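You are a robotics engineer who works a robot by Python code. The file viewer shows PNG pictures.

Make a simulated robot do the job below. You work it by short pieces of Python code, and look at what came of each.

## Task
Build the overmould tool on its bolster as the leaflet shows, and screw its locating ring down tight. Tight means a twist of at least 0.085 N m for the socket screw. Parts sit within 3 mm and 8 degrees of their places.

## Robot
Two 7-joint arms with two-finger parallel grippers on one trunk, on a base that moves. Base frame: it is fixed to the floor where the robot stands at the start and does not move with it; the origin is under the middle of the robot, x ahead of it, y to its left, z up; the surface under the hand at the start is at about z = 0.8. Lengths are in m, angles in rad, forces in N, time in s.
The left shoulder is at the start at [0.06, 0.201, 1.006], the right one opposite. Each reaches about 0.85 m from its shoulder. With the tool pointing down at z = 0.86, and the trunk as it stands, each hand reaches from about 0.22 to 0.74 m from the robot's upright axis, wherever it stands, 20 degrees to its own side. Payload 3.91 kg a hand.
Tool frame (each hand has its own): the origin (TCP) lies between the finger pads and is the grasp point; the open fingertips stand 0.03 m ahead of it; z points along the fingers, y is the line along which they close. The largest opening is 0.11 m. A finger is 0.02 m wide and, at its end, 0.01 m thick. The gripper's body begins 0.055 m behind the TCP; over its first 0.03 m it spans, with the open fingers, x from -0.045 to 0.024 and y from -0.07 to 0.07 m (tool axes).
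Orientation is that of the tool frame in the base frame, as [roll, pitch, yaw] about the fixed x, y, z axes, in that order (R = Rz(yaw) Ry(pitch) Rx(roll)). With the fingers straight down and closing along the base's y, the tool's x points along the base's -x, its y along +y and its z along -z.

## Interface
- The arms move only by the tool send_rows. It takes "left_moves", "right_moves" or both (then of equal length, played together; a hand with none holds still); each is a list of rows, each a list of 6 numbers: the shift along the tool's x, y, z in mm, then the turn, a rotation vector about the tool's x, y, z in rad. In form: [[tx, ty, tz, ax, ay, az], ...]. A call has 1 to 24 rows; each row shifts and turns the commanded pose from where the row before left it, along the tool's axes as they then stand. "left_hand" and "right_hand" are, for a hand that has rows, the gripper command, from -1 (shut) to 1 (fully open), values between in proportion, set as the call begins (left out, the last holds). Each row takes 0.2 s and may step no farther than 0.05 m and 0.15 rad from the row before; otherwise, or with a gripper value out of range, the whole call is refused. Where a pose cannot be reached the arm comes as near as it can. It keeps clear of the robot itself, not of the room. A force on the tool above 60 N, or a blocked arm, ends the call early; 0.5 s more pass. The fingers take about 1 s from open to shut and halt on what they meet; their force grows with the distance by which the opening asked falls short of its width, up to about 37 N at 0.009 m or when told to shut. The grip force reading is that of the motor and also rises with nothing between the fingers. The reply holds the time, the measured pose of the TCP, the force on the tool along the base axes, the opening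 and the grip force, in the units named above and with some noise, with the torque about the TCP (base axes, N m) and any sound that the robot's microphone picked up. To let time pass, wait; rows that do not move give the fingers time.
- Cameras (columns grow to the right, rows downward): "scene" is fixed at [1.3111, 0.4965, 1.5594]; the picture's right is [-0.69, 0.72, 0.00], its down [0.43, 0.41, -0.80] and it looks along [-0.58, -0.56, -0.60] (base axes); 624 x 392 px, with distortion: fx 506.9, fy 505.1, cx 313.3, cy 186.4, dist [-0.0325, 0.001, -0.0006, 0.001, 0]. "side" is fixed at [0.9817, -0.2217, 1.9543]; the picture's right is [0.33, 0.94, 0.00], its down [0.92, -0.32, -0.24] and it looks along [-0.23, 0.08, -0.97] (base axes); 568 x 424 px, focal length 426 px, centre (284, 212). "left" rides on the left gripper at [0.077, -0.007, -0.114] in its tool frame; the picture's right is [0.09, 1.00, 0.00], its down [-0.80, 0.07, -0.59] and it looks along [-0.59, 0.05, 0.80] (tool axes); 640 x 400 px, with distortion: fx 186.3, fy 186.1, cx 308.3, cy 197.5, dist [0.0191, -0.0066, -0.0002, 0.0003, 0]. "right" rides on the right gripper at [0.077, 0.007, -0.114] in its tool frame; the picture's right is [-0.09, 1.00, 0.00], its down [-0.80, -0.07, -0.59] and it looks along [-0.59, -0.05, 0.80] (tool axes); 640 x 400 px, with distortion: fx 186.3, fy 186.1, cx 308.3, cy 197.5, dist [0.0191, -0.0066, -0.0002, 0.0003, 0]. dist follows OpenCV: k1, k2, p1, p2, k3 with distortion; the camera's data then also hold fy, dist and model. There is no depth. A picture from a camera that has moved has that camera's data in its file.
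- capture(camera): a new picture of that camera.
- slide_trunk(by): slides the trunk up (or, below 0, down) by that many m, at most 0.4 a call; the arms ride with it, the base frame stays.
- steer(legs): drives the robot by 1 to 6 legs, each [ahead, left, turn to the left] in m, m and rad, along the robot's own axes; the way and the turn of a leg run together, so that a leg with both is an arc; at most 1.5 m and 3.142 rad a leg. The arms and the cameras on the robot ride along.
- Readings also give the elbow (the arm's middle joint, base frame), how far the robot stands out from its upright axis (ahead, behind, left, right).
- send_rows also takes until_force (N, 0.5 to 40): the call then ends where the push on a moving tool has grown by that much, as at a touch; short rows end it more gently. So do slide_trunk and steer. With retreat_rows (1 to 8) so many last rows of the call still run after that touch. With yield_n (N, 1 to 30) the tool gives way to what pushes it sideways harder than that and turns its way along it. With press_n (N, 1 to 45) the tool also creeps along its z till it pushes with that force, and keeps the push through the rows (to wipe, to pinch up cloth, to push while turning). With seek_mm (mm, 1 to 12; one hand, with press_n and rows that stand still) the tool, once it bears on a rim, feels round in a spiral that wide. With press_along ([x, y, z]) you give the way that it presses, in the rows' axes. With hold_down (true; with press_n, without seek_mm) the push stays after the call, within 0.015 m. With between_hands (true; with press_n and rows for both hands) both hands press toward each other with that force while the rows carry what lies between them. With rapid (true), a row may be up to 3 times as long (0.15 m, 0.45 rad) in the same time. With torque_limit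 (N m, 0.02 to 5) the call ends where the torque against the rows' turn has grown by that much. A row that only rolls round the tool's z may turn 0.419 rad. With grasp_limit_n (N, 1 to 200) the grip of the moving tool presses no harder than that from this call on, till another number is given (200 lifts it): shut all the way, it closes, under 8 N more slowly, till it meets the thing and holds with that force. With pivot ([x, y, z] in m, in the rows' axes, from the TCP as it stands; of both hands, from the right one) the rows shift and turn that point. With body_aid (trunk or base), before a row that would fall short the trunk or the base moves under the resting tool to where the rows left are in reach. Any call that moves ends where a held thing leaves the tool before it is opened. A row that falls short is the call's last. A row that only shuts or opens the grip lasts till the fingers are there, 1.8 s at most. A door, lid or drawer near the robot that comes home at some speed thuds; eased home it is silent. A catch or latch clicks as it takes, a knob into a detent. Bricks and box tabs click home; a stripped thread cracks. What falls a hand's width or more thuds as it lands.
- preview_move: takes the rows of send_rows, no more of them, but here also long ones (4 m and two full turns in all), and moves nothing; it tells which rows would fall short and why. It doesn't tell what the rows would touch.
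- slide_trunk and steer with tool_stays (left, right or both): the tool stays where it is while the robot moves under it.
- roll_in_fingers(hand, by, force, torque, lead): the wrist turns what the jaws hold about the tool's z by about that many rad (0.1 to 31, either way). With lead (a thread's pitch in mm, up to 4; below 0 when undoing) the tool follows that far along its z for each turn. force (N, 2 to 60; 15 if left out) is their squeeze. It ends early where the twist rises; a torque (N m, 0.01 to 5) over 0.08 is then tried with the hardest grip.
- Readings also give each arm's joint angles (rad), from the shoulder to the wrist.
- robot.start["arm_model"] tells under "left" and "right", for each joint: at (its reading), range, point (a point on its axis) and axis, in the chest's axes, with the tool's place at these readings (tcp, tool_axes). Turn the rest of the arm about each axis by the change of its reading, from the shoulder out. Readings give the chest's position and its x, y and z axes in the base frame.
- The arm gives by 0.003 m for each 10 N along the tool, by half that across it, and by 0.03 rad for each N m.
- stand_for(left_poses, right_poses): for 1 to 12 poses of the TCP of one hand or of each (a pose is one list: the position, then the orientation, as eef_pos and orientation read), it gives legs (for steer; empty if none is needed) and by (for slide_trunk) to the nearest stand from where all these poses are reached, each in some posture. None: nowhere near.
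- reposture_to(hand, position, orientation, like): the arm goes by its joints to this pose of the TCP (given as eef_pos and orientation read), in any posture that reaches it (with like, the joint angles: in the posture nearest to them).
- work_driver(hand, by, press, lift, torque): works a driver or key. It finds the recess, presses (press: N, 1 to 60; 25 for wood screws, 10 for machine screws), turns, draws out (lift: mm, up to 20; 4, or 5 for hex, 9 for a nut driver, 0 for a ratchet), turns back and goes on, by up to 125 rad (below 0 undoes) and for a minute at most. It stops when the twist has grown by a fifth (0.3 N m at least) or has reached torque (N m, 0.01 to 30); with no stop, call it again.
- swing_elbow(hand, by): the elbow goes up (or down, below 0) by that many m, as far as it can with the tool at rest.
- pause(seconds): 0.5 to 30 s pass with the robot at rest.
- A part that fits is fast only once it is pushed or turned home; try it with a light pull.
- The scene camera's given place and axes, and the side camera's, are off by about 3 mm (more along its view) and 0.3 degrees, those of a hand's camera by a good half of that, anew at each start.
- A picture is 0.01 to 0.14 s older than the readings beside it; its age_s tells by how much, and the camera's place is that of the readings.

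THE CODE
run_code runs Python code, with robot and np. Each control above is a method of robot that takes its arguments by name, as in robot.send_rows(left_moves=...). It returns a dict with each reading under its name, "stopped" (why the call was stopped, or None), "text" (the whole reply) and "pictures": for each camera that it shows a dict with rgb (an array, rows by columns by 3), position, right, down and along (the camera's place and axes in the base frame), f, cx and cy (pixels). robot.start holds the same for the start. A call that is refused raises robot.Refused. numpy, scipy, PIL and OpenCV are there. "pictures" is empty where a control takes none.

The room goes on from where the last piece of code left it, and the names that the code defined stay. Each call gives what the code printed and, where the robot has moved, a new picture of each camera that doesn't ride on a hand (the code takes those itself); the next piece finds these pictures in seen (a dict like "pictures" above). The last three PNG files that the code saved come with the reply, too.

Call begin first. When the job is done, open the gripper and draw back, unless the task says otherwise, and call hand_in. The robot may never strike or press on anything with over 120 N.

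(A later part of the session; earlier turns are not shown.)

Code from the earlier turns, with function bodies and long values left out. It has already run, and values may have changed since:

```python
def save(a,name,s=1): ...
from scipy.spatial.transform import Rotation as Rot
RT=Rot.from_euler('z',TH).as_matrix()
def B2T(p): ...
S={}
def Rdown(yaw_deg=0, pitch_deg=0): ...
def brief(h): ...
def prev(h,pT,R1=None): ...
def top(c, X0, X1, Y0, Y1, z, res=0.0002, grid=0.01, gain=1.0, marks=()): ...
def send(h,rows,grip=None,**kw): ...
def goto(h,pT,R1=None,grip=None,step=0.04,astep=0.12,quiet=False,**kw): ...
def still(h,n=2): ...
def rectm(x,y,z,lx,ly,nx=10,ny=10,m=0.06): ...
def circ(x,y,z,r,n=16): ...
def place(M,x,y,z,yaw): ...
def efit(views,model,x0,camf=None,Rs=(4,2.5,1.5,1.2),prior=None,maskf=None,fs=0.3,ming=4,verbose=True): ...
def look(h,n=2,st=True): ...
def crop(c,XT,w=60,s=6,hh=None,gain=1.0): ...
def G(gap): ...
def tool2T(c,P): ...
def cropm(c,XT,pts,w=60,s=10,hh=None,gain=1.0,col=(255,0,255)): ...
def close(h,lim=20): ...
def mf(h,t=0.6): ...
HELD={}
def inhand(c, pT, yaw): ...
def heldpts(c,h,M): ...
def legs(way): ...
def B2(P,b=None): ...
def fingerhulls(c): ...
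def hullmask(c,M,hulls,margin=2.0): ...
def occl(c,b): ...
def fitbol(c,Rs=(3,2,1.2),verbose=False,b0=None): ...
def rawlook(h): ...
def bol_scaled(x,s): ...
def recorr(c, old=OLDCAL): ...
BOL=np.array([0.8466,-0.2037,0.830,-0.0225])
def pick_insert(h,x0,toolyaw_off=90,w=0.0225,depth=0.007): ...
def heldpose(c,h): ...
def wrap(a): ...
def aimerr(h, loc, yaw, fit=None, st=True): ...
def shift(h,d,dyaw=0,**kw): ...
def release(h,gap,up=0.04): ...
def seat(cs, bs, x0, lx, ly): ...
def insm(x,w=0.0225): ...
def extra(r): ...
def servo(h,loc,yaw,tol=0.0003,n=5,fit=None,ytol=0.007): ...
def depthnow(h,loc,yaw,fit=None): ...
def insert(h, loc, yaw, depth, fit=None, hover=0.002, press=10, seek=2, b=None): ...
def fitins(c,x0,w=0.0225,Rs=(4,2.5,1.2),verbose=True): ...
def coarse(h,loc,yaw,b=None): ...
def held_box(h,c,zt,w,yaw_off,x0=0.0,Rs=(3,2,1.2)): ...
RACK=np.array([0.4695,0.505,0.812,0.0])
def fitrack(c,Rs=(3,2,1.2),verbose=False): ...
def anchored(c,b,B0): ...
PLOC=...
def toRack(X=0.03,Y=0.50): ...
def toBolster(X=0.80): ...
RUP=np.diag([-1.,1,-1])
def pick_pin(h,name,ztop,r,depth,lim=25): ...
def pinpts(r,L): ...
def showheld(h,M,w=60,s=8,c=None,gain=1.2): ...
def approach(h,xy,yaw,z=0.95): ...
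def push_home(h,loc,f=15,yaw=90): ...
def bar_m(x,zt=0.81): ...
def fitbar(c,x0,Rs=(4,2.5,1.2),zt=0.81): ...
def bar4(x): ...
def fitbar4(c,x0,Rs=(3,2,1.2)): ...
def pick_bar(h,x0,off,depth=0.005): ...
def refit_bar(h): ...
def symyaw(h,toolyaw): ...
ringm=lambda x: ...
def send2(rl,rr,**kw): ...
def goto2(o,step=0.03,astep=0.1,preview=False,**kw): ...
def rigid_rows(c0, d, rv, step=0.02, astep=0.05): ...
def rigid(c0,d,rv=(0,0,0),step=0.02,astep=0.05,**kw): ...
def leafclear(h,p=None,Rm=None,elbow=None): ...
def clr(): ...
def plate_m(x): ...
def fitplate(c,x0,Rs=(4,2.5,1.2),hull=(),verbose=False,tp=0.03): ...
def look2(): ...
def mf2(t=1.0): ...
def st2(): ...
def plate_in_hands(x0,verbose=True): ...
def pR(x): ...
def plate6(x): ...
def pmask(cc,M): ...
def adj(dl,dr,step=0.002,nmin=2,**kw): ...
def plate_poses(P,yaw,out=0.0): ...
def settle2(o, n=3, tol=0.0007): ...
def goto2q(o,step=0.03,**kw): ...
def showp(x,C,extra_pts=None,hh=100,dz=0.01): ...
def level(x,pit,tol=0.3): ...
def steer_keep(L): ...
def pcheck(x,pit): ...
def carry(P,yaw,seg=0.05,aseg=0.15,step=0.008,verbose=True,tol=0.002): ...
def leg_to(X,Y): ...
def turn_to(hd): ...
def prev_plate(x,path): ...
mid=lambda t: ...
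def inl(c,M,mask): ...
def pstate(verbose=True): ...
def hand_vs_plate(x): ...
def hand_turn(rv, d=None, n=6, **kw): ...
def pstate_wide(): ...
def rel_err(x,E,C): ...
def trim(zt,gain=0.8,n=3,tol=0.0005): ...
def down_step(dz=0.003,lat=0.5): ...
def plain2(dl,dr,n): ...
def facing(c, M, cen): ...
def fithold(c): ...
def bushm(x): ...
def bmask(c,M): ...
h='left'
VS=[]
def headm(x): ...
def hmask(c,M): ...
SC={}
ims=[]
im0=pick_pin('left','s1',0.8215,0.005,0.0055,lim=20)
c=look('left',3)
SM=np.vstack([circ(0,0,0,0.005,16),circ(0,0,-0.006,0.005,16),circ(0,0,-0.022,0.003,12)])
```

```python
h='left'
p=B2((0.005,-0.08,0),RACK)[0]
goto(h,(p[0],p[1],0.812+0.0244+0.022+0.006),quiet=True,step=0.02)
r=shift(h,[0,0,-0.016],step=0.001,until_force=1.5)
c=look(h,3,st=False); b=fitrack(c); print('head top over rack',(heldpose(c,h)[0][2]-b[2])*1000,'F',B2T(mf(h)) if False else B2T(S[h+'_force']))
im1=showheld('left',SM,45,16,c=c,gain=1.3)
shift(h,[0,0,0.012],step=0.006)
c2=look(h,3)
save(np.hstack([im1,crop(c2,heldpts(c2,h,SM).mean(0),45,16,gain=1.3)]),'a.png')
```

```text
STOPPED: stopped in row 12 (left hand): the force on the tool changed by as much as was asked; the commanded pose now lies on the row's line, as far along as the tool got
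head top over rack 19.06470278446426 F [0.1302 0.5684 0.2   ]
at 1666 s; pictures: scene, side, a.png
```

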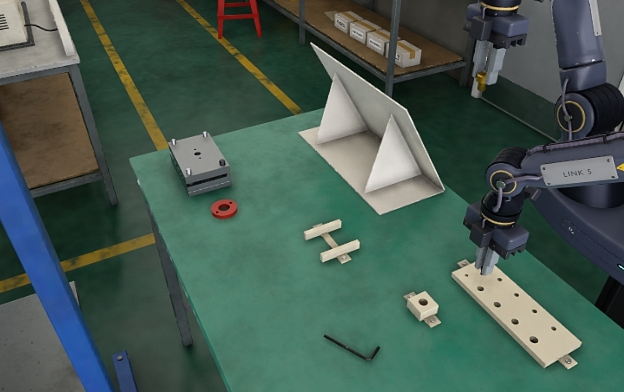

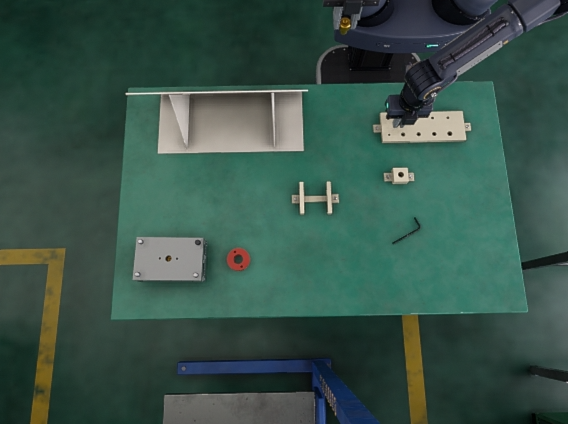

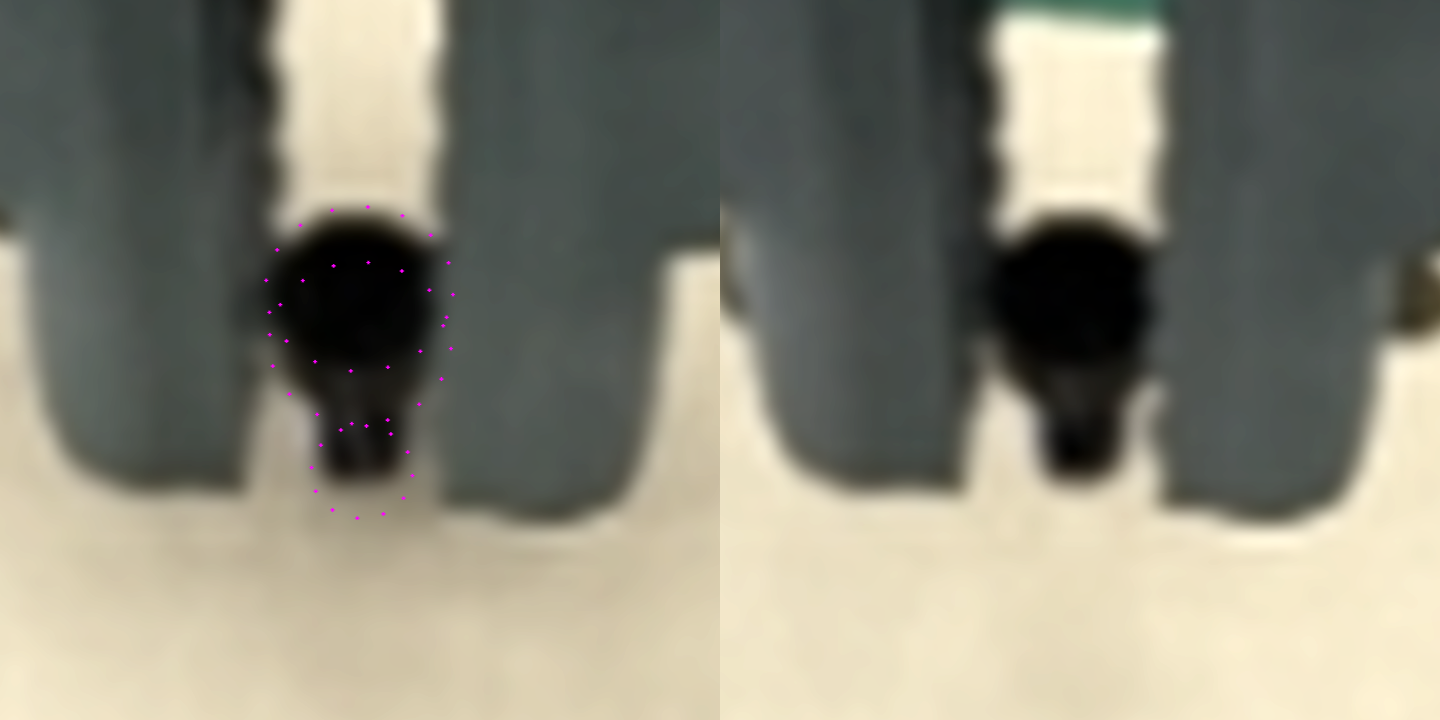

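```python
goto('left',(0.47,0.45,0.98),quiet=True); goto('left',(0.42,0.62,1.08),quiet=True)
toBolster(0.83)
print(brief('left'),brief('right')); clr()
```

```text
base [-0.137 -0.743 91.914] stopped None
base [ 0.342 -0.751 89.393] stopped None
base [ 0.829 -0.732 90.023] stopped None
base [ 0.831 -0.652 90.138] stopped None
left T=[ 0.631  -0.2868  1.149 ] yaw=89.8 z=[-0.002 -0.001 -1.   ] F=[ 1.   0.7 -1.2] gap=0.0087 g=17.7 right T=[ 1.032  -0.2894  1.1494] yaw=89.5 z=[ 0.002 -0.    -1.   ] F=[-0.9  0.4 -0.9] gap=0.025 g=21.8
leaflet clearance hand/arm {'left': array([0.111, 0.245]), 'right': array([0.48, 0.54])}
at 1690 s; pictures: scene, side
```

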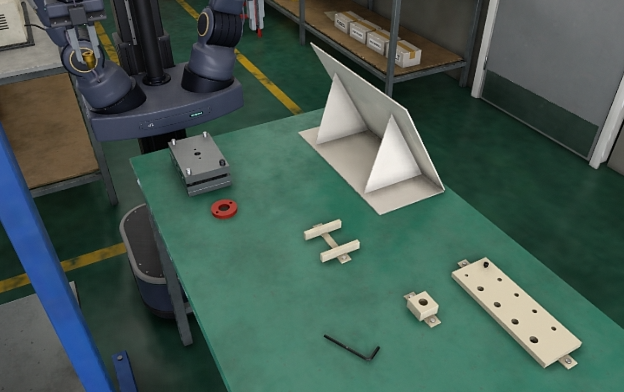

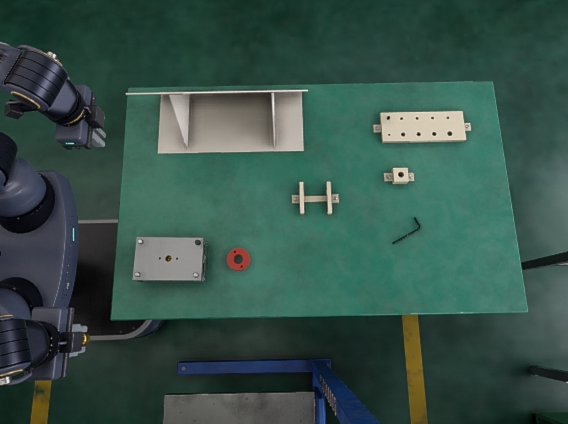

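```python
h='right'
PT=np.r_[BOL[:2],0.860,BOL[3]]
YW=90+np.degrees(BOL[3])
goto(h,(0.8466,-0.2037,1.02),Rdown(YW),quiet=True); goto(h,(0.8466,-0.2037,0.945),Rdown(YW))
c=look(h,3)
TOPM=np.vstack([rectm(0,0,0,0.11,0.174,14,22),circ(0,0,0,0.008,16),circ(0,0.022,0,0.0028,8),circ(0,-0.022,0,0.0028,8)])
OCC=[]  # local occluders on the plate
PILL=[np.vstack([circ(a*0.042,s*0.074,0,0.0075,10)[:,:3],circ(a*0.042,s*0.074,0.013,0.0075,10)[:,:3]]) for a in(1,-1) for s in(1,-1)]
HB={'left':None,'right':None}
def topmask(h):
    def f(cc,M):
        H=fingerhulls(cc)+[B2(P,PT) for P in PILL+OCC]
        if h and HELD[h] is not None and HB[h] is not None: H.append(heldpts(cc,h,HB[h]))
        return hullmask(cc,M,H,1.2)
    return f
def mkfit(h):
    def fit(c,Rs=(3,2,1.2),verbose=False):
        b=efit([c],lambda y:place(TOPM,*y),PT,maskf=topmask(h),Rs=Rs,prior=[0.005,0.005,0.002,0.01],verbose=verbose); assert np.abs(b-PT)[:3].max()<0.007; return b
    return fit
HB['right']=np.vstack([circ(0,0,0,0.013,12),circ(0,0,-0.014,0.013,12),circ(0,0,-0.034,0.008,12)])[:,:3]
fit=mkfit(h); b=fit(c,verbose=True); print(b.round(4),PT.round(4))
M=place(TOPM,*b)
save(cropm(c,b[:3]+[0,-0.02,0],M[topmask(h)(c,M)],220,6,200),'a.png')
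```

```text
right T=[ 0.8464 -0.2053  0.9461] yaw=89.0 z=[-0.002  0.    -1.   ] F=[-1.3 -0.1 -0.6] gap=0.025 g=21.4 err 2.0mm 0.3deg
n 79 med|r| 0.09 px inl 1.00
[ 0.8457 -0.2031  0.8601 -0.0325] [ 0.8466 -0.2037  0.86   -0.0225]
at 1694 s; pictures: scene, side, a.png
```

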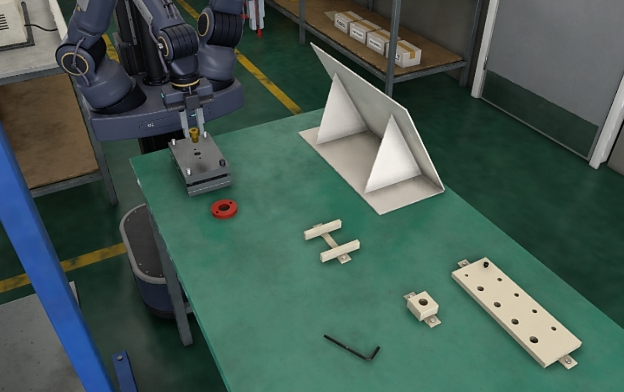

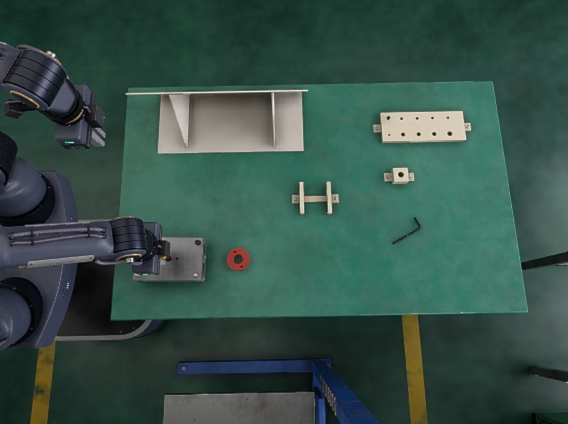

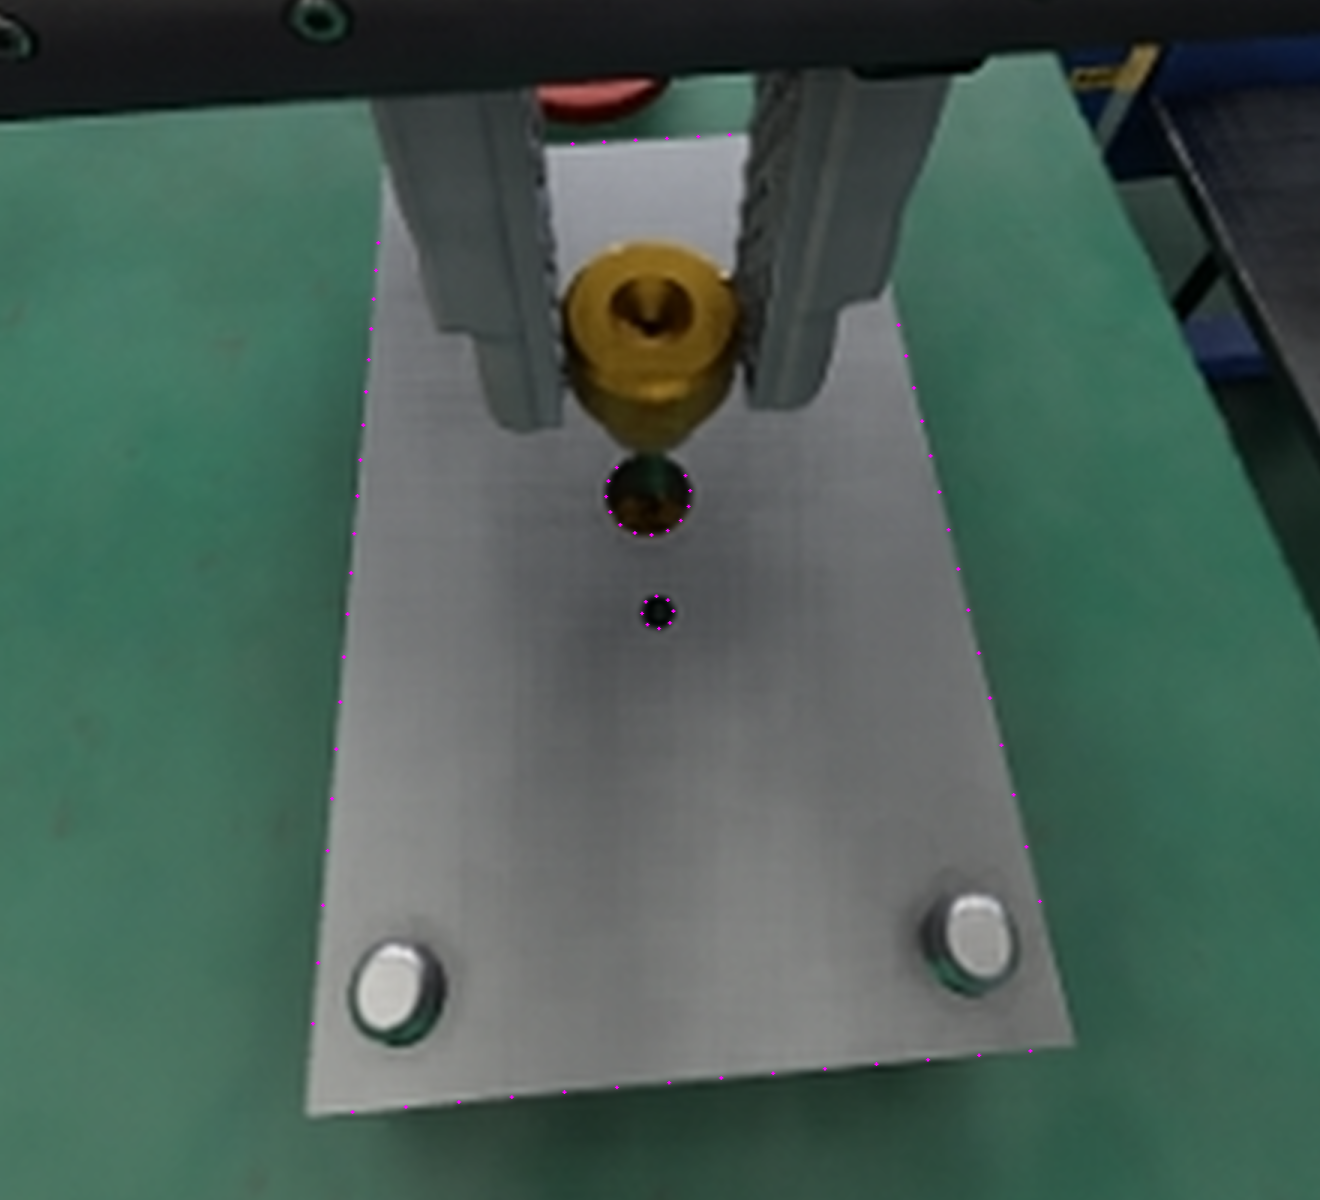

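```python
def heldmodel(c,h,M,t):
    Rm=HELD[h][1]; P=tool2T(c,M[:,:3]@Rm.T+t); D=M[:,3:]@(RT.T@c['tR']@Rm).T; return np.c_[P,D]
BM=bushm([0,0,0.0129,-0.0149,-0.0019,0,0.006])
t0=HELD[h][0].copy()
tf=efit([c],lambda y:heldmodel(c,h,BM,y),t0,maskf=bmask,Rs=(2,1.5,1.2),prior=[0.002,0.002,0.0003]); print((t0*1000).round(2),(tf*1000).round(2))
HELD[h]=(tf,RUP)
im=showheld(h,np.vstack([BM,circ(0,0,-0.032,0.0075,16)]),50,14,c=c)
save(im,'a.png')
```

```text
n 39 med|r| 0.14 px inl 0.97
[-1.11  0.   17.66] [-1.46  0.04 17.83]
at 1694 s; pictures: a.png
```

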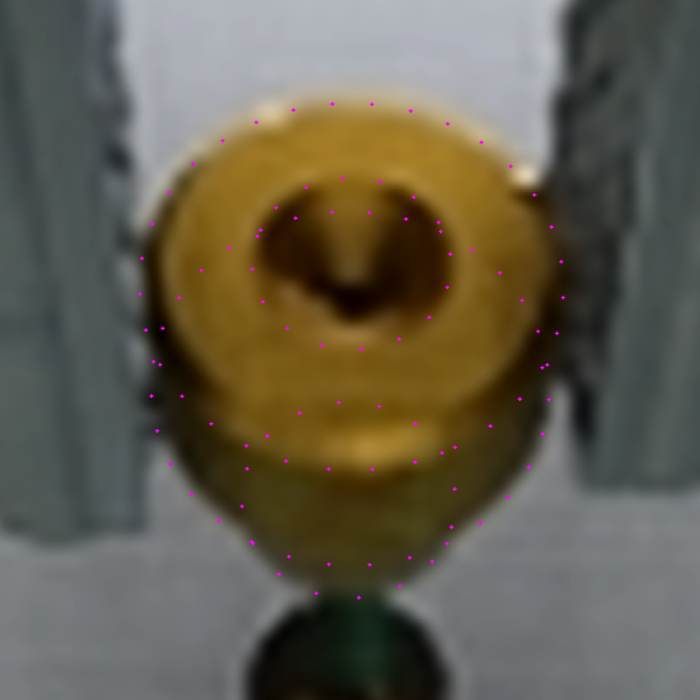

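```python
loc=np.array([0,0,0.034])
e,ey,c,bb=aimerr(h,loc+[0,0,0.012],None,fit); print((e*1000).round(1)); assert np.abs(e[:2]).max()<0.005
shift(h,e,step=0.012)
servo(h,loc+[0,0,0.002],None,fit=fit,n=5) if False else None
e,ey,c,bb=aimerr(h,loc+[0,0,0.002],None,fit); shift(h,e*[0.7,0.7,1],step=0.005)
servo(h,loc+[0,0,0.002],None,fit=fit)
r=shift(h,[0,0,-0.024],step=0.0015,until_force=5)
d,c=depthnow(h,loc,None,fit)
save(crop(c,PT[:3],80,10),'a.png')
```

```text
[ -0.    0.5 -22.1]
  err mm [0.16 0.22 0.06] yaw 0.0
STOPPED: stopped in row 7 (right hand): the force on the tool changed by as much as was asked; the commanded pose now lies on the row's line, as far along as the tool got
  sunk 3.6 mm, side [-0.03 -0.55] yaw 0.00 F [-1.2 -2.  -1.6]
at 1698 s; pictures: scene, side, a.png
```

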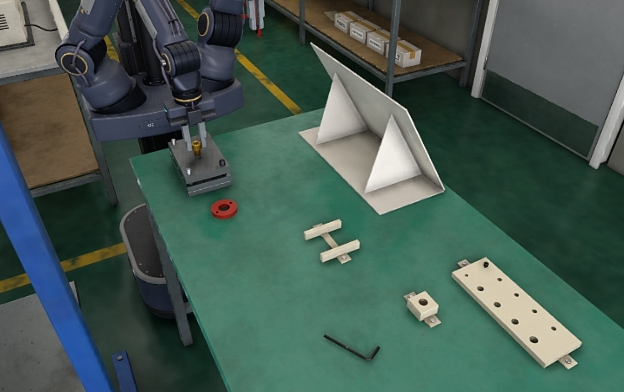

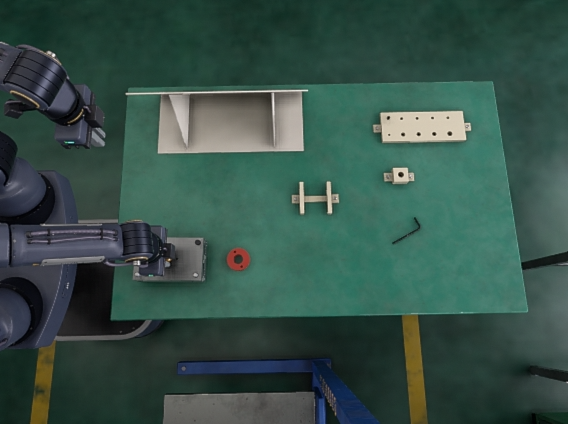

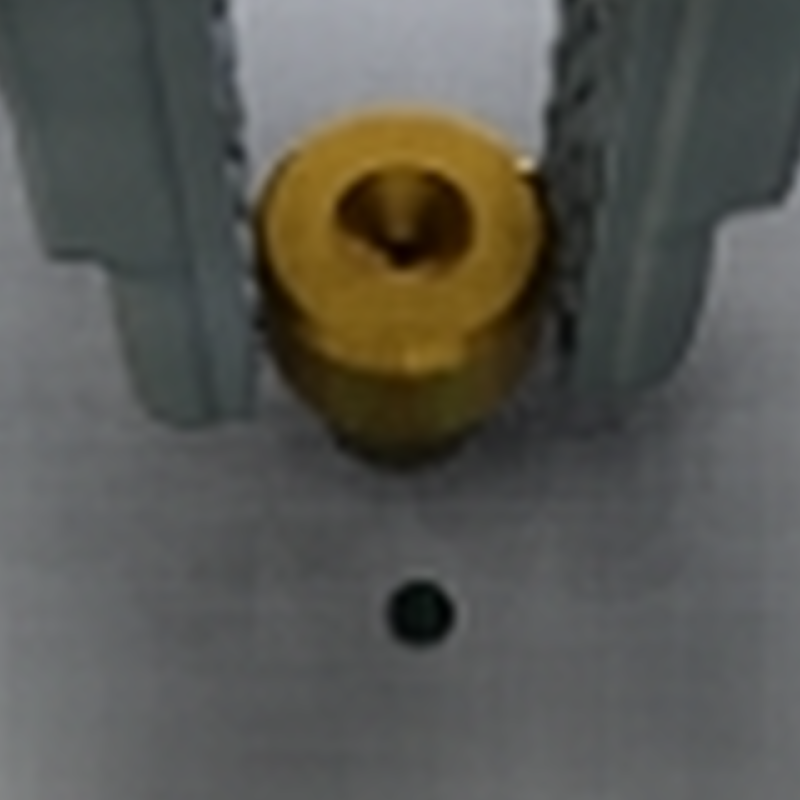

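```python
shift(h,[-0.0002,-0.0005,0]); still(h,2); print(B2T(S[h+'_force']).round(1))
r=shift(h,[0,0,-0.018],step=0.0015,until_force=6)
d,c=depthnow(h,loc,None,fit)
if d<0.0185:
    r=send(h,[[0]*6]*8,press_n=7); print(extra(r)); d,c=depthnow(h,loc,None,fit)
save(crop(c,PT[:3],80,10),'a.png')
```

```text
[ 0.9 -1.4 -1.8]
STOPPED: stopped in row 13 (right hand): the force on the tool changed by as much as was asked; the commanded pose now lies on the row's line, as far along as the tool got
  sunk 20.4 mm, side [0.23 0.  ] yaw 0.00 F [ 0.9  0.5 -0.4]
at 1702 s; pictures: scene, side, a.png
```

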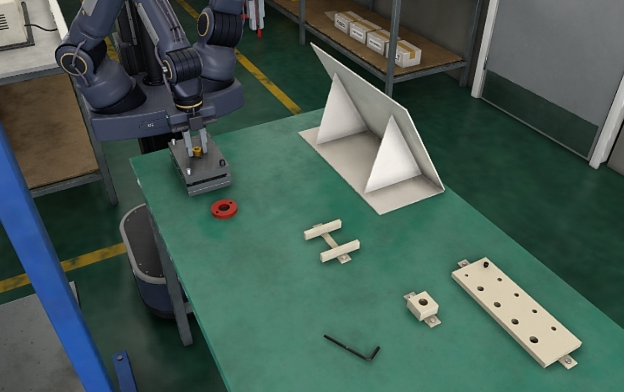

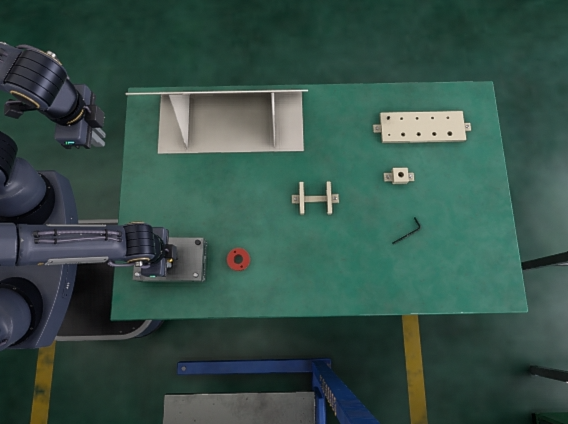

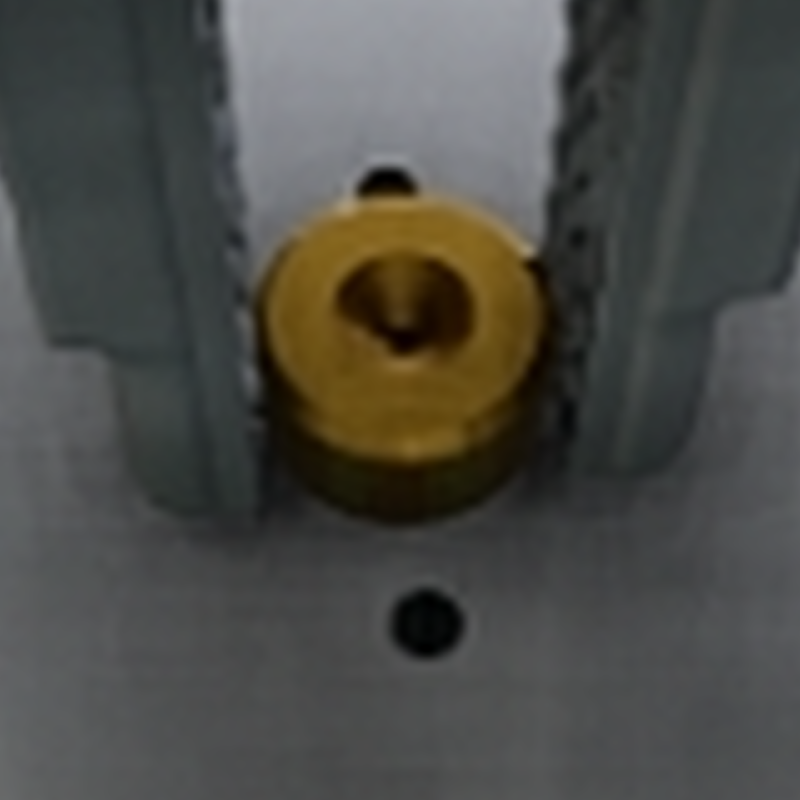

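```python
r=send(h,[[0]*6]*6,press_n=12); print(extra(r)); d,c=depthnow(h,loc,None,fit)
release(h,0.04,0.04)
OCC[:]=[np.vstack([circ(0,0,0,0.0135,12),circ(0,0,0.014,0.0135,12)])[:,:3]]
c=look(h,3); b=fit(c); ca=anchored(c,b,PT)
y=efit([ca],lambda y:place(BM,*y,0),PT[:3]+[0,0,0.014],camf=lambda x,i,c:c,maskf=bmask,Rs=(2,1.5,1.2),prior=[0.0003,0.0003,0.003]); print('bush top over plate',((y-PT[:3])*1000).round(2))
im=cropm(ca,y,place(BM,*y,0),70,9)
goto(h,(0.845,-0.15,0.96),quiet=True,grip=G(0.085))
goto(h,(0.845,-0.03,0.93),Rdown(90)); clr()
c=look(h,3); vr0=c
save(np.hstack([im,top(c,0.80,0.89,-0.075,0.015,0.81,0.09/630)[:630]]),'a.png')
```

```text
['stops so far: 1']
  sunk 20.5 mm, side [0.26 0.08] yaw 0.00 F [ 1.8 -0.8  9.8]
n 44 med|r| 0.14 px inl 0.84
bush top over plate [-0.02  0.21 13.56]
right T=[ 0.8454 -0.0321  0.9262] yaw=89.6 z=[ 0.001  0.003 -1.   ] F=[0.2 0.9 0.1] gap=0.0852 g=0.1 err 4.4mm 0.4deg
leaflet clearance hand/arm {'left': array([0.111, 0.245]), 'right': array([0.278, 0.29 ])}
at 1710 s; pictures: scene, side, a.png
```

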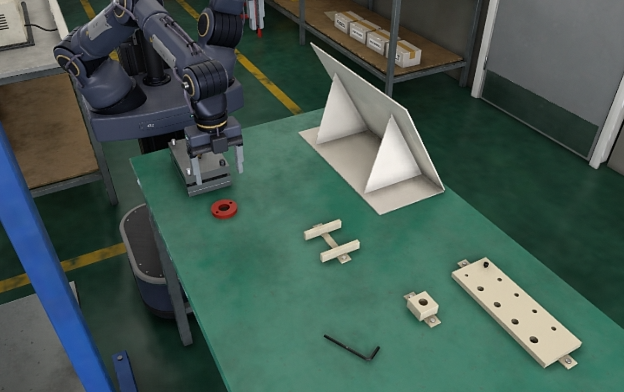

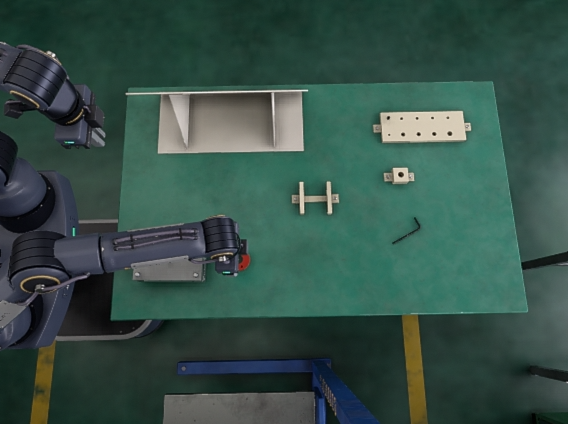

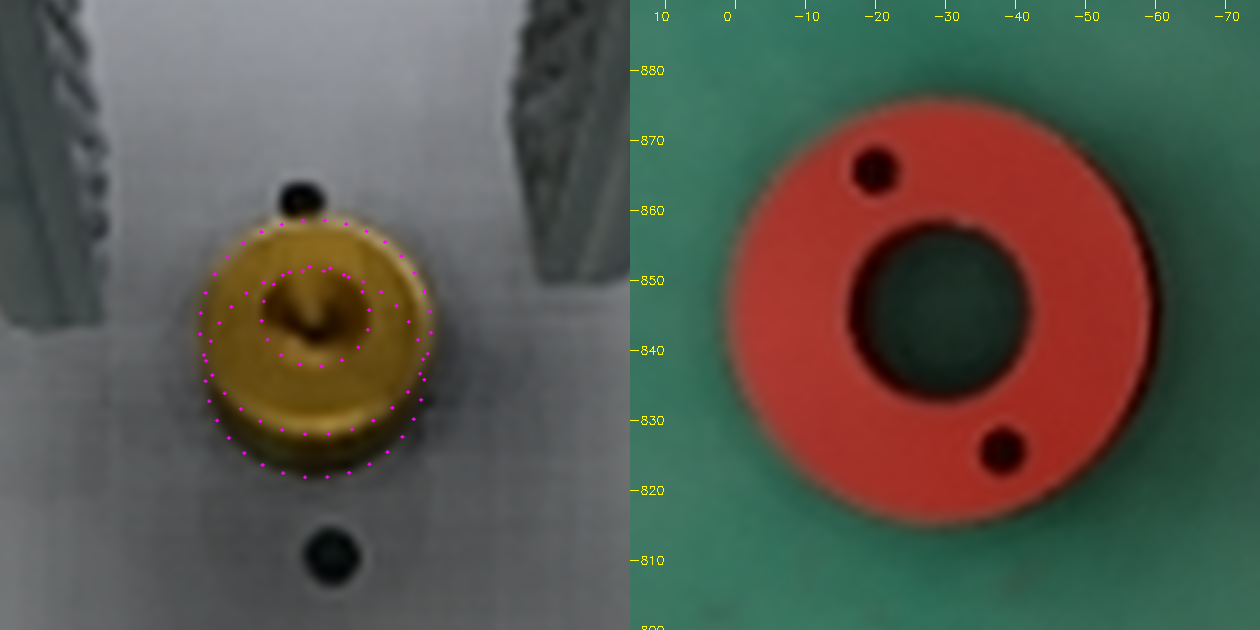

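```python
def ringfit(c,x0,verbose=False,Rs=(3,2,1.2),hull=(),pz=0.002):
    def mk(cc,M):
        f=facing(cc,M,M[:40,:3].mean(0)); return hullmask(cc,M,fingerhulls(cc)+list(hull),1.2)
    x=efit([c],lambda y:ringm(np.r_[y,RD]),x0,maskf=mk,Rs=Rs,prior=[0.004,0.004,pz,0.1],verbose=verbose); assert np.abs(x-x0)[:3].max()<0.006; return x
RD=np.array([0.030,0.0131,0.022,0.0033])
R0=np.array([0.8455,-0.0292,0.81,np.radians(24.5-90)])
print(ringfit(vr0,R0,True).round(4))
prev(h,(0.845,-0.03,0.875),Rdown(24.5))
goto(h,(0.845,-0.03,0.93),Rdown(24.5)); goto(h,(0.8455,-0.0292,0.865),Rdown(24.5)); clr()
c=look(h,3); vr1=c; x=ringfit(c,R0,True); print(x.round(4),np.degrees(x[3])+90)
y=efit([c],lambda y:ringm(np.r_[y[:4],y[4],y[5],0.022,y[6]]),np.r_[x,RD[[0,1,3]]],maskf=lambda cc,M:hullmask(cc,M,fingerhulls(cc),1.2),Rs=(1.5,1.2)); print(y.round(4))
save(cropm(c,x[:3],np.vstack([ringm(np.r_[x,RD]),circ(x[0],x[1],x[2]-0.01,0.03,40)]),120,9,100),'a.png')
```

```text
n 88 med|r| 0.07 px inl 1.00
[ 0.8455 -0.0292  0.8103 -1.1448]
every row is in reach
right T=[ 0.845  -0.0303  0.9268] yaw=23.9 z=[ 0.002  0.005 -1.   ] F=[-1.4  0.1 -0.9] gap=0.0852 g=0.0 err 3.2mm 0.7deg
right T=[ 0.8451 -0.0292  0.8616] yaw=24.0 z=[ 0.003  0.004 -1.   ] F=[-0.2  0.2  0.5] gap=0.0852 g=0.0 err 3.4mm 0.6deg
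leaflet clearance hand/arm {'left': array([0.11 , 0.245]), 'right': array([0.251, 0.286])}
n 88 med|r| 0.07 px inl 1.00
[ 0.8462 -0.0289  0.8102 -1.1449] 24.401524359903718
n 84 med|r| 0.07 px inl 1.00
[ 0.8465 -0.0289  0.8097 -1.1446  0.0301  0.0132  0.0033]
at 1713 s; pictures: scene, side, a.png
```

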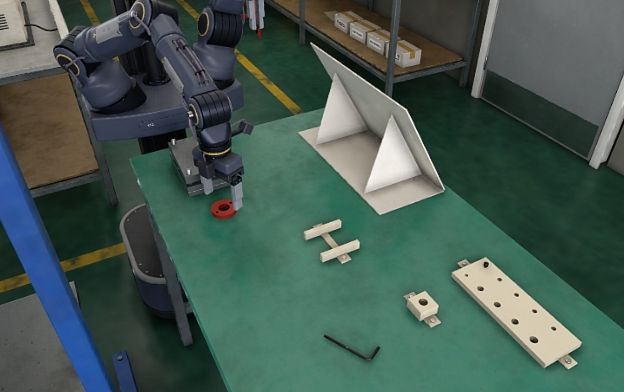

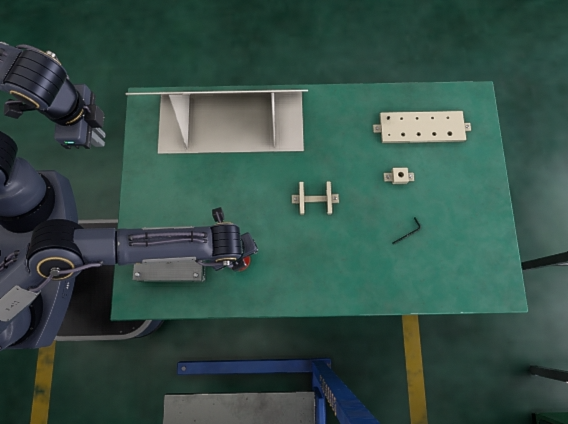

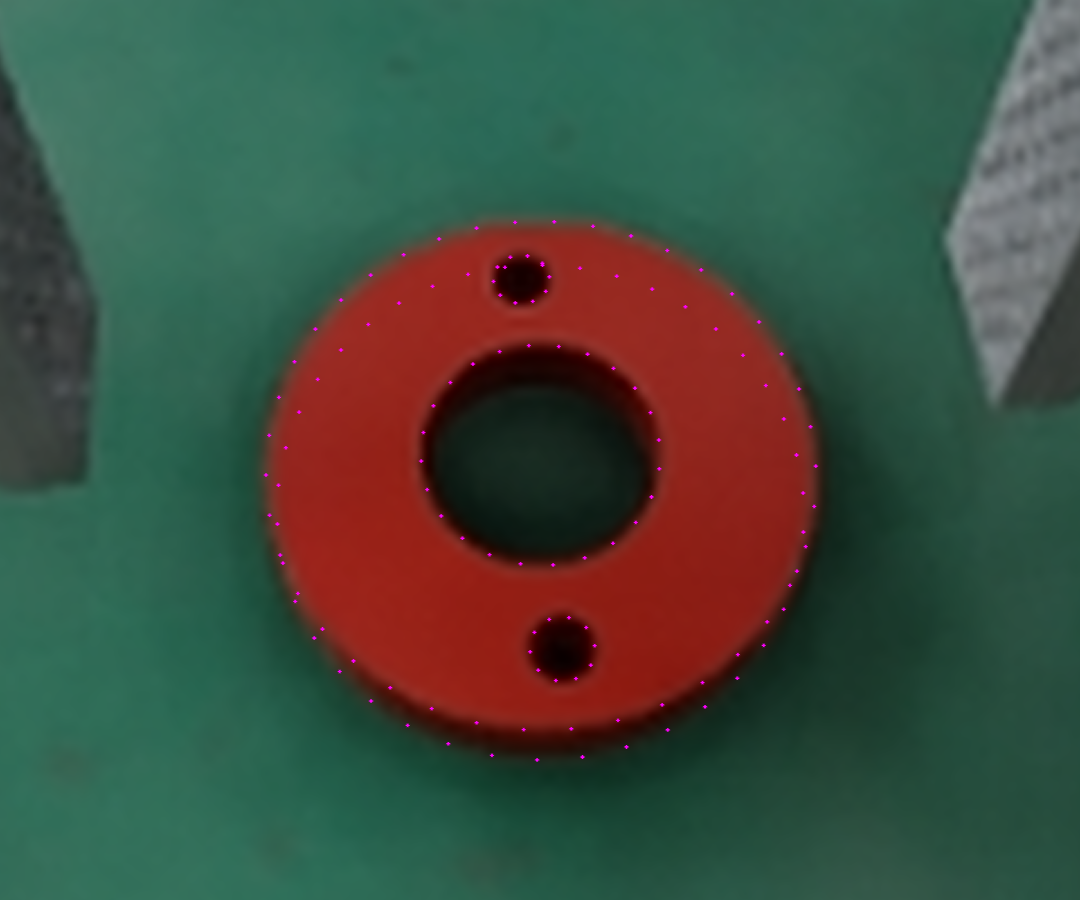

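```python
send(h,[[0]*6]*2,G(0.074))
for i in range(4):
    c=look(h); x=ringfit(c,R0); e=x[:3]+[0,0,0.036]-B2T(c['tp']); print('err',(e*1000).round(2)); assert np.abs(e[:2]).max()<0.005
    if np.abs(e[:2]).max()<0.0005 and abs(e[2])<0.001: break
    shift(h,e*[0.85,0.85,0.95],step=0.008)
rr=shift(h,[0,0,-0.006-0.008+e[2]],step=0.003,until_force=4); print(rr['stopped'],brief(h))
c=look(h); x=ringfit(c,R0); print('ring in tool',(inhand(c,x[:3],x[3])[0]*1000).round(2))
close(h,25); assert abs(S[h+'_finger_gap']-0.060)<0.0035
c=look(h); x=ringfit(c,R0); HELD[h]=inhand(c,x[:3],x[3]); print('ring in tool',(HELD[h][0]*1000).round(2))
rr=shift(h,[0,0,0.012],step=0.004); shift(h,[0,0,0.09],step=0.03); print(brief(h))
c=look(h,3)
RM=ringm(np.r_[0,0,0,0,RD])
def fitheld_ring(c):
    t0,Rm0=HELD[h]
    def model(y):
        Rm=Rot.from_rotvec([0,y[4],y[3]]).as_matrix()@Rm0
        return np.c_[tool2T(c,RM[:,:3]@Rm.T+y[:3]),RM[:,3:]@(RT.T@c['tR']@Rm).T]
    y=efit([c],model,np.r_[t0,0,0],maskf=lambda cc,M:hullmask(cc,M,fingerhulls(cc),1.2),Rs=(2,1.5,1.2),prior=[0.002,0.002,0.001,0.05,0.02]); return y
y=fitheld_ring(c); print((y[:3]*1000).round(2),np.degrees(y[3:]).round(2))
save(showheld(h,RM,120,9,c=c),'a.png')
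```

```text
err [  0.27   0.13 -15.66]
err [ 0.83  0.78 -1.2 ]
err [-0.65 -0.12 -0.46]
err [0.57 0.02 0.88]
None right T=[ 0.8467 -0.0293  0.8327] yaw=24.2 z=[ 0.001  0.003 -1.   ] F=[-0.7 -1.1 -0.1] gap=0.0743 g=0.0
ring in tool [ 1.14  0.43 22.71]
closed right T=[ 0.8466 -0.0292  0.8326] yaw=24.0 z=[ 0.002  0.002 -1.   ] F=[0.1 0.3 0.3] gap=0.0593 g=22.0
ring in tool [ 1.25 -0.01 22.52]
right T=[ 0.8466 -0.031   0.9347] yaw=24.0 z=[ 0.002  0.002 -1.   ] F=[ 0.8  0.7 -1.9] gap=0.0593 g=21.7
n 77 med|r| 0.14 px inl 0.95
[ 1.22  0.02 22.78] [0.09 0.02]
at 1725 s; pictures: scene, side, a.png
```

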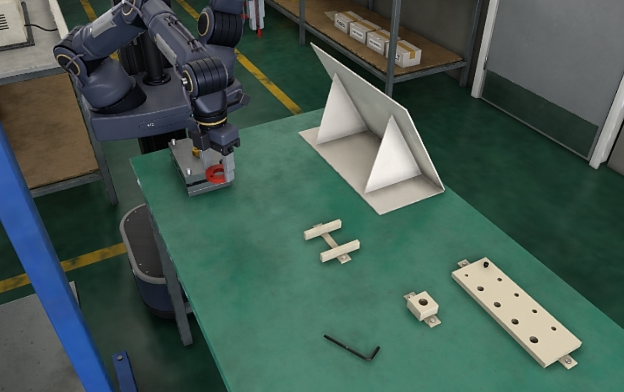

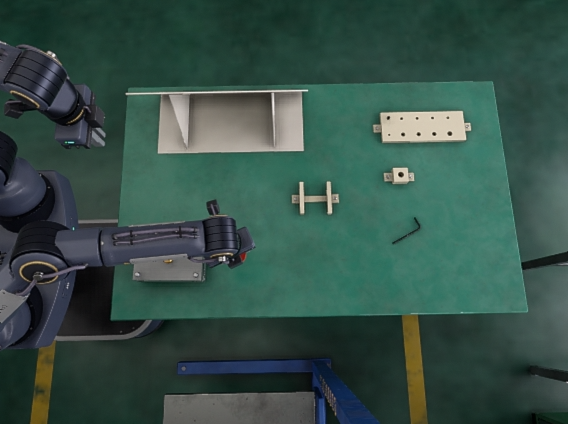

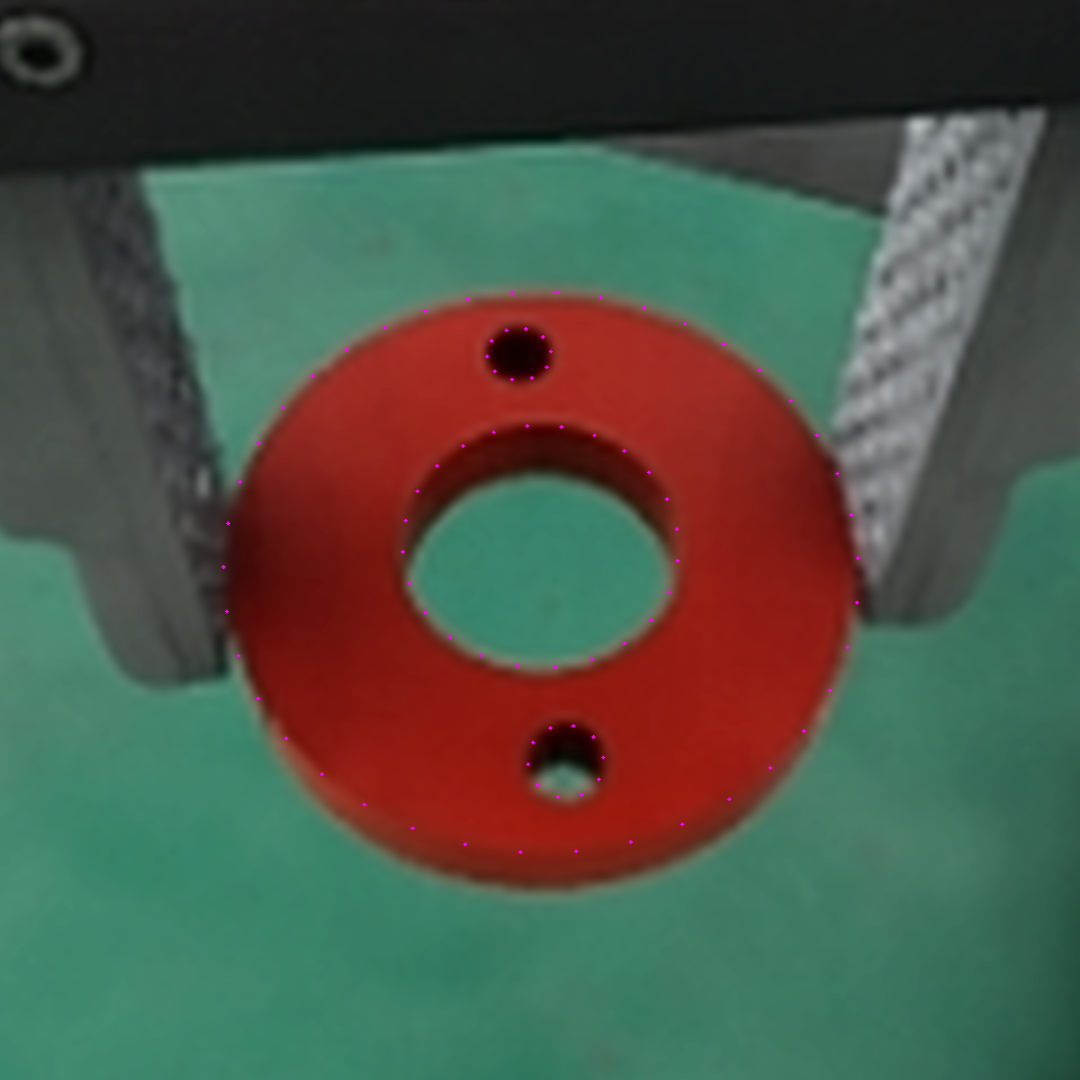

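```python
HELD[h]=(y[:3].copy(),Rot.from_rotvec([0,y[4],y[3]]).as_matrix()@HELD[h][1])
HB[h]=np.vstack([circ(0,0,0,0.0305,20),circ(0,0,-0.01,0.0305,20)])[:,:3]
PT[3]=-0.028
loc=np.array([0,0,0.024])
p,Rw=coarse(h,loc+[0,0,0.025],0,PT); print(p)
goto(h,(0.846,-0.08,0.95),Rw,quiet=True); goto(h,(p[0],p[1],0.95),Rw,quiet=True); goto(h,p,Rw)
e,ey,c,bb=aimerr(h,loc+[0,0,0.025],0,fit); print('high err',(e*1000).round(1),np.degrees(ey)); assert np.abs(e).max()<0.006
shift(h,e+[0,0,-0.022],ey,step=0.012)
servo(h,loc+[0,0,0.002],0,fit=fit,ytol=0.005)
c=look(h); b=fit(c,verbose=True); M=place(TOPM,*b)
save(cropm(c,b[:3]+[0,-0.02,0],np.vstack([M[topmask(h)(c,M)][:,:3],heldpts(c,h,RM)]),220,6,200),'a.png')
```

```text
[ 0.8467 -0.2025  0.9318]
right T=[ 0.8452 -0.2052  0.9277] yaw=87.7 z=[ 0.003  0.006 -1.   ] F=[ 0.1  0.3 -1. ] gap=0.0593 g=21.6 err 5.1mm 0.6deg
high err [1.7 1.9 3.6] 0.3480188988847547
  err mm [-1.15 -0.07 -0.65] yaw -0.18
  err mm [ 0.95 -0.61 -0.47] yaw -0.24
  err mm [ 0.32  0.27 -0.33] yaw -0.21
  err mm [ 0.18 -0.17 -0.11] yaw -0.21
n 42 med|r| 0.07 px inl 1.00
at 1734 s; pictures: scene, side, a.png
```

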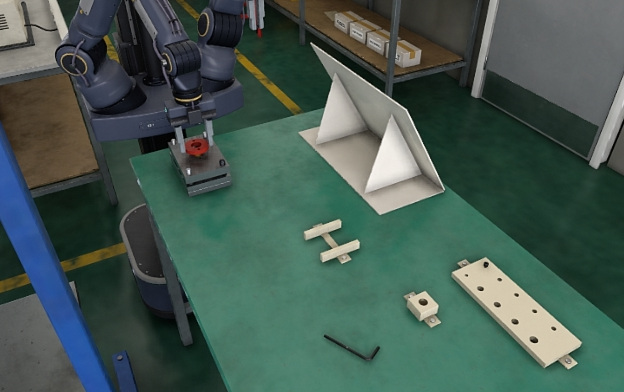

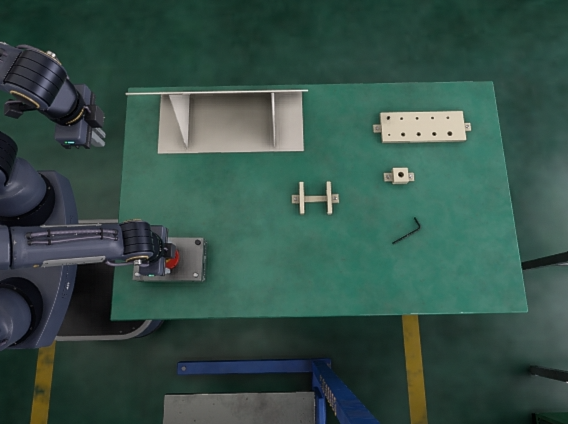

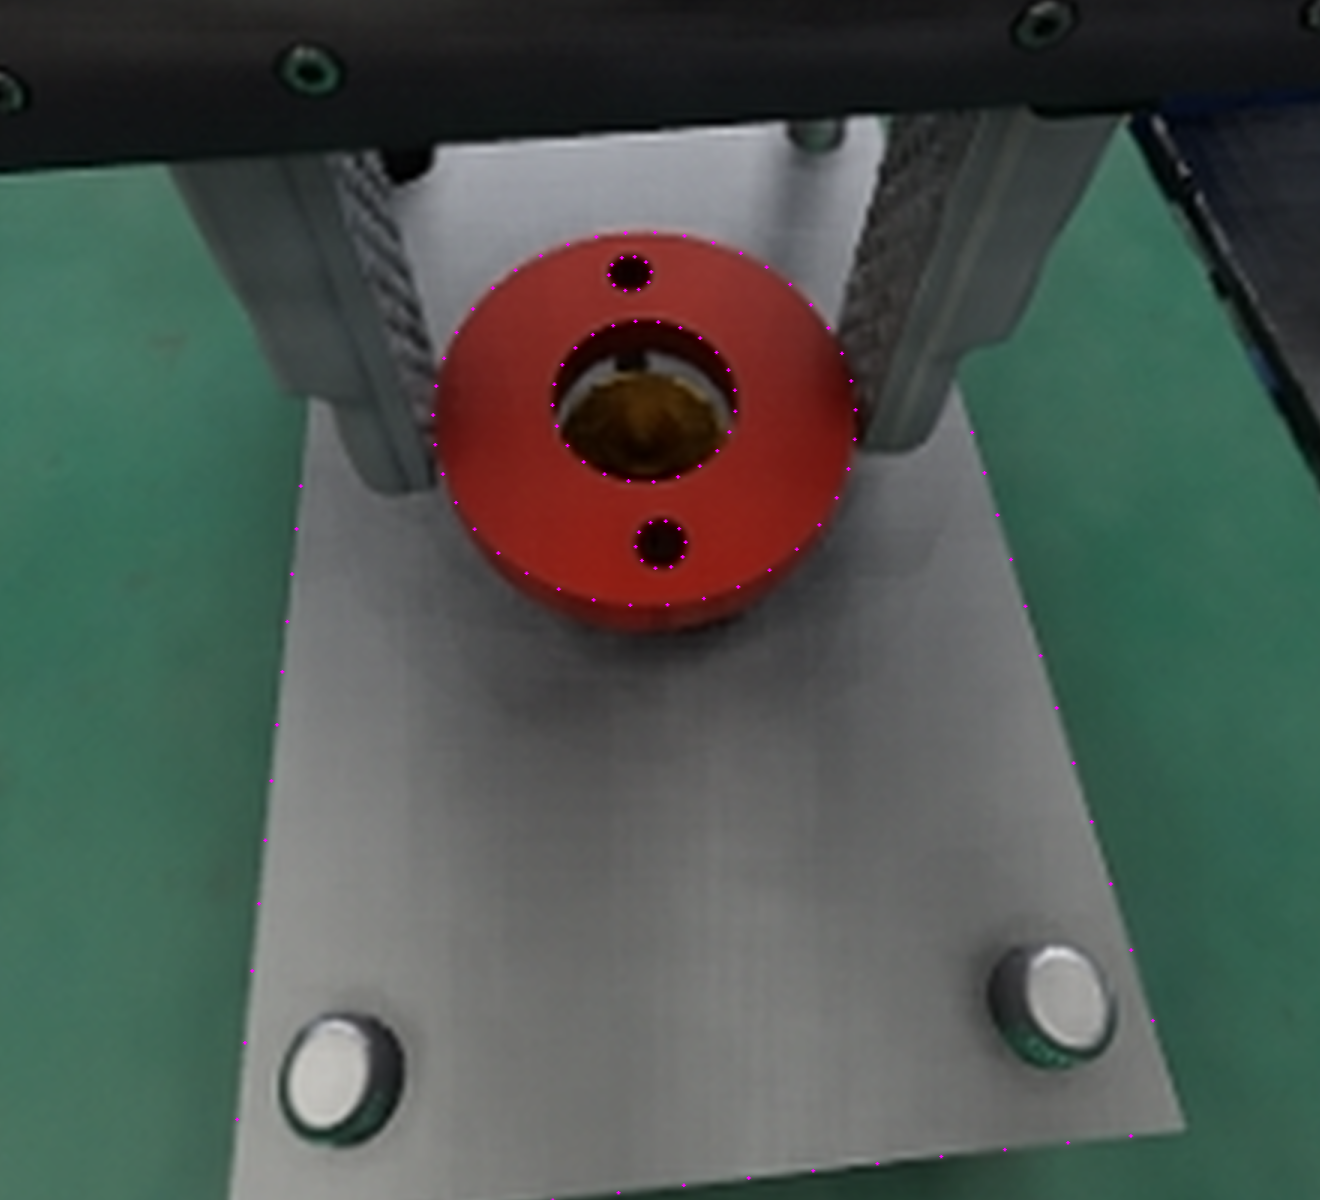

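```python
r=shift(h,[0,0,-0.018],step=0.0015,until_force=5)
d,c=depthnow(h,loc,0,fit)
if d<0.013:
    r=send(h,[[0]*6]*8,press_n=6); print(extra(r)); d,c=depthnow(h,loc,0,fit)
y=fitheld_ring(c); print((y[:3]*1000).round(2),np.degrees(y[3:]).round(2))
save(showheld(h,RM,120,9,c=c),'a.png')
```

```text
STOPPED: stopped in row 13 (right hand): the force on the tool changed by as much as was asked; the commanded pose now lies on the row's line, as far along as the tool got
  sunk 14.2 mm, side [-0.31 -0.53] yaw -0.22 F [-0.6 -1.5 -0.6]
n 72 med|r| 0.09 px inl 0.82
[ 1.17 -0.05 22.72] [-0.11  0.41]
at 1737 s; pictures: scene, side, a.png
```

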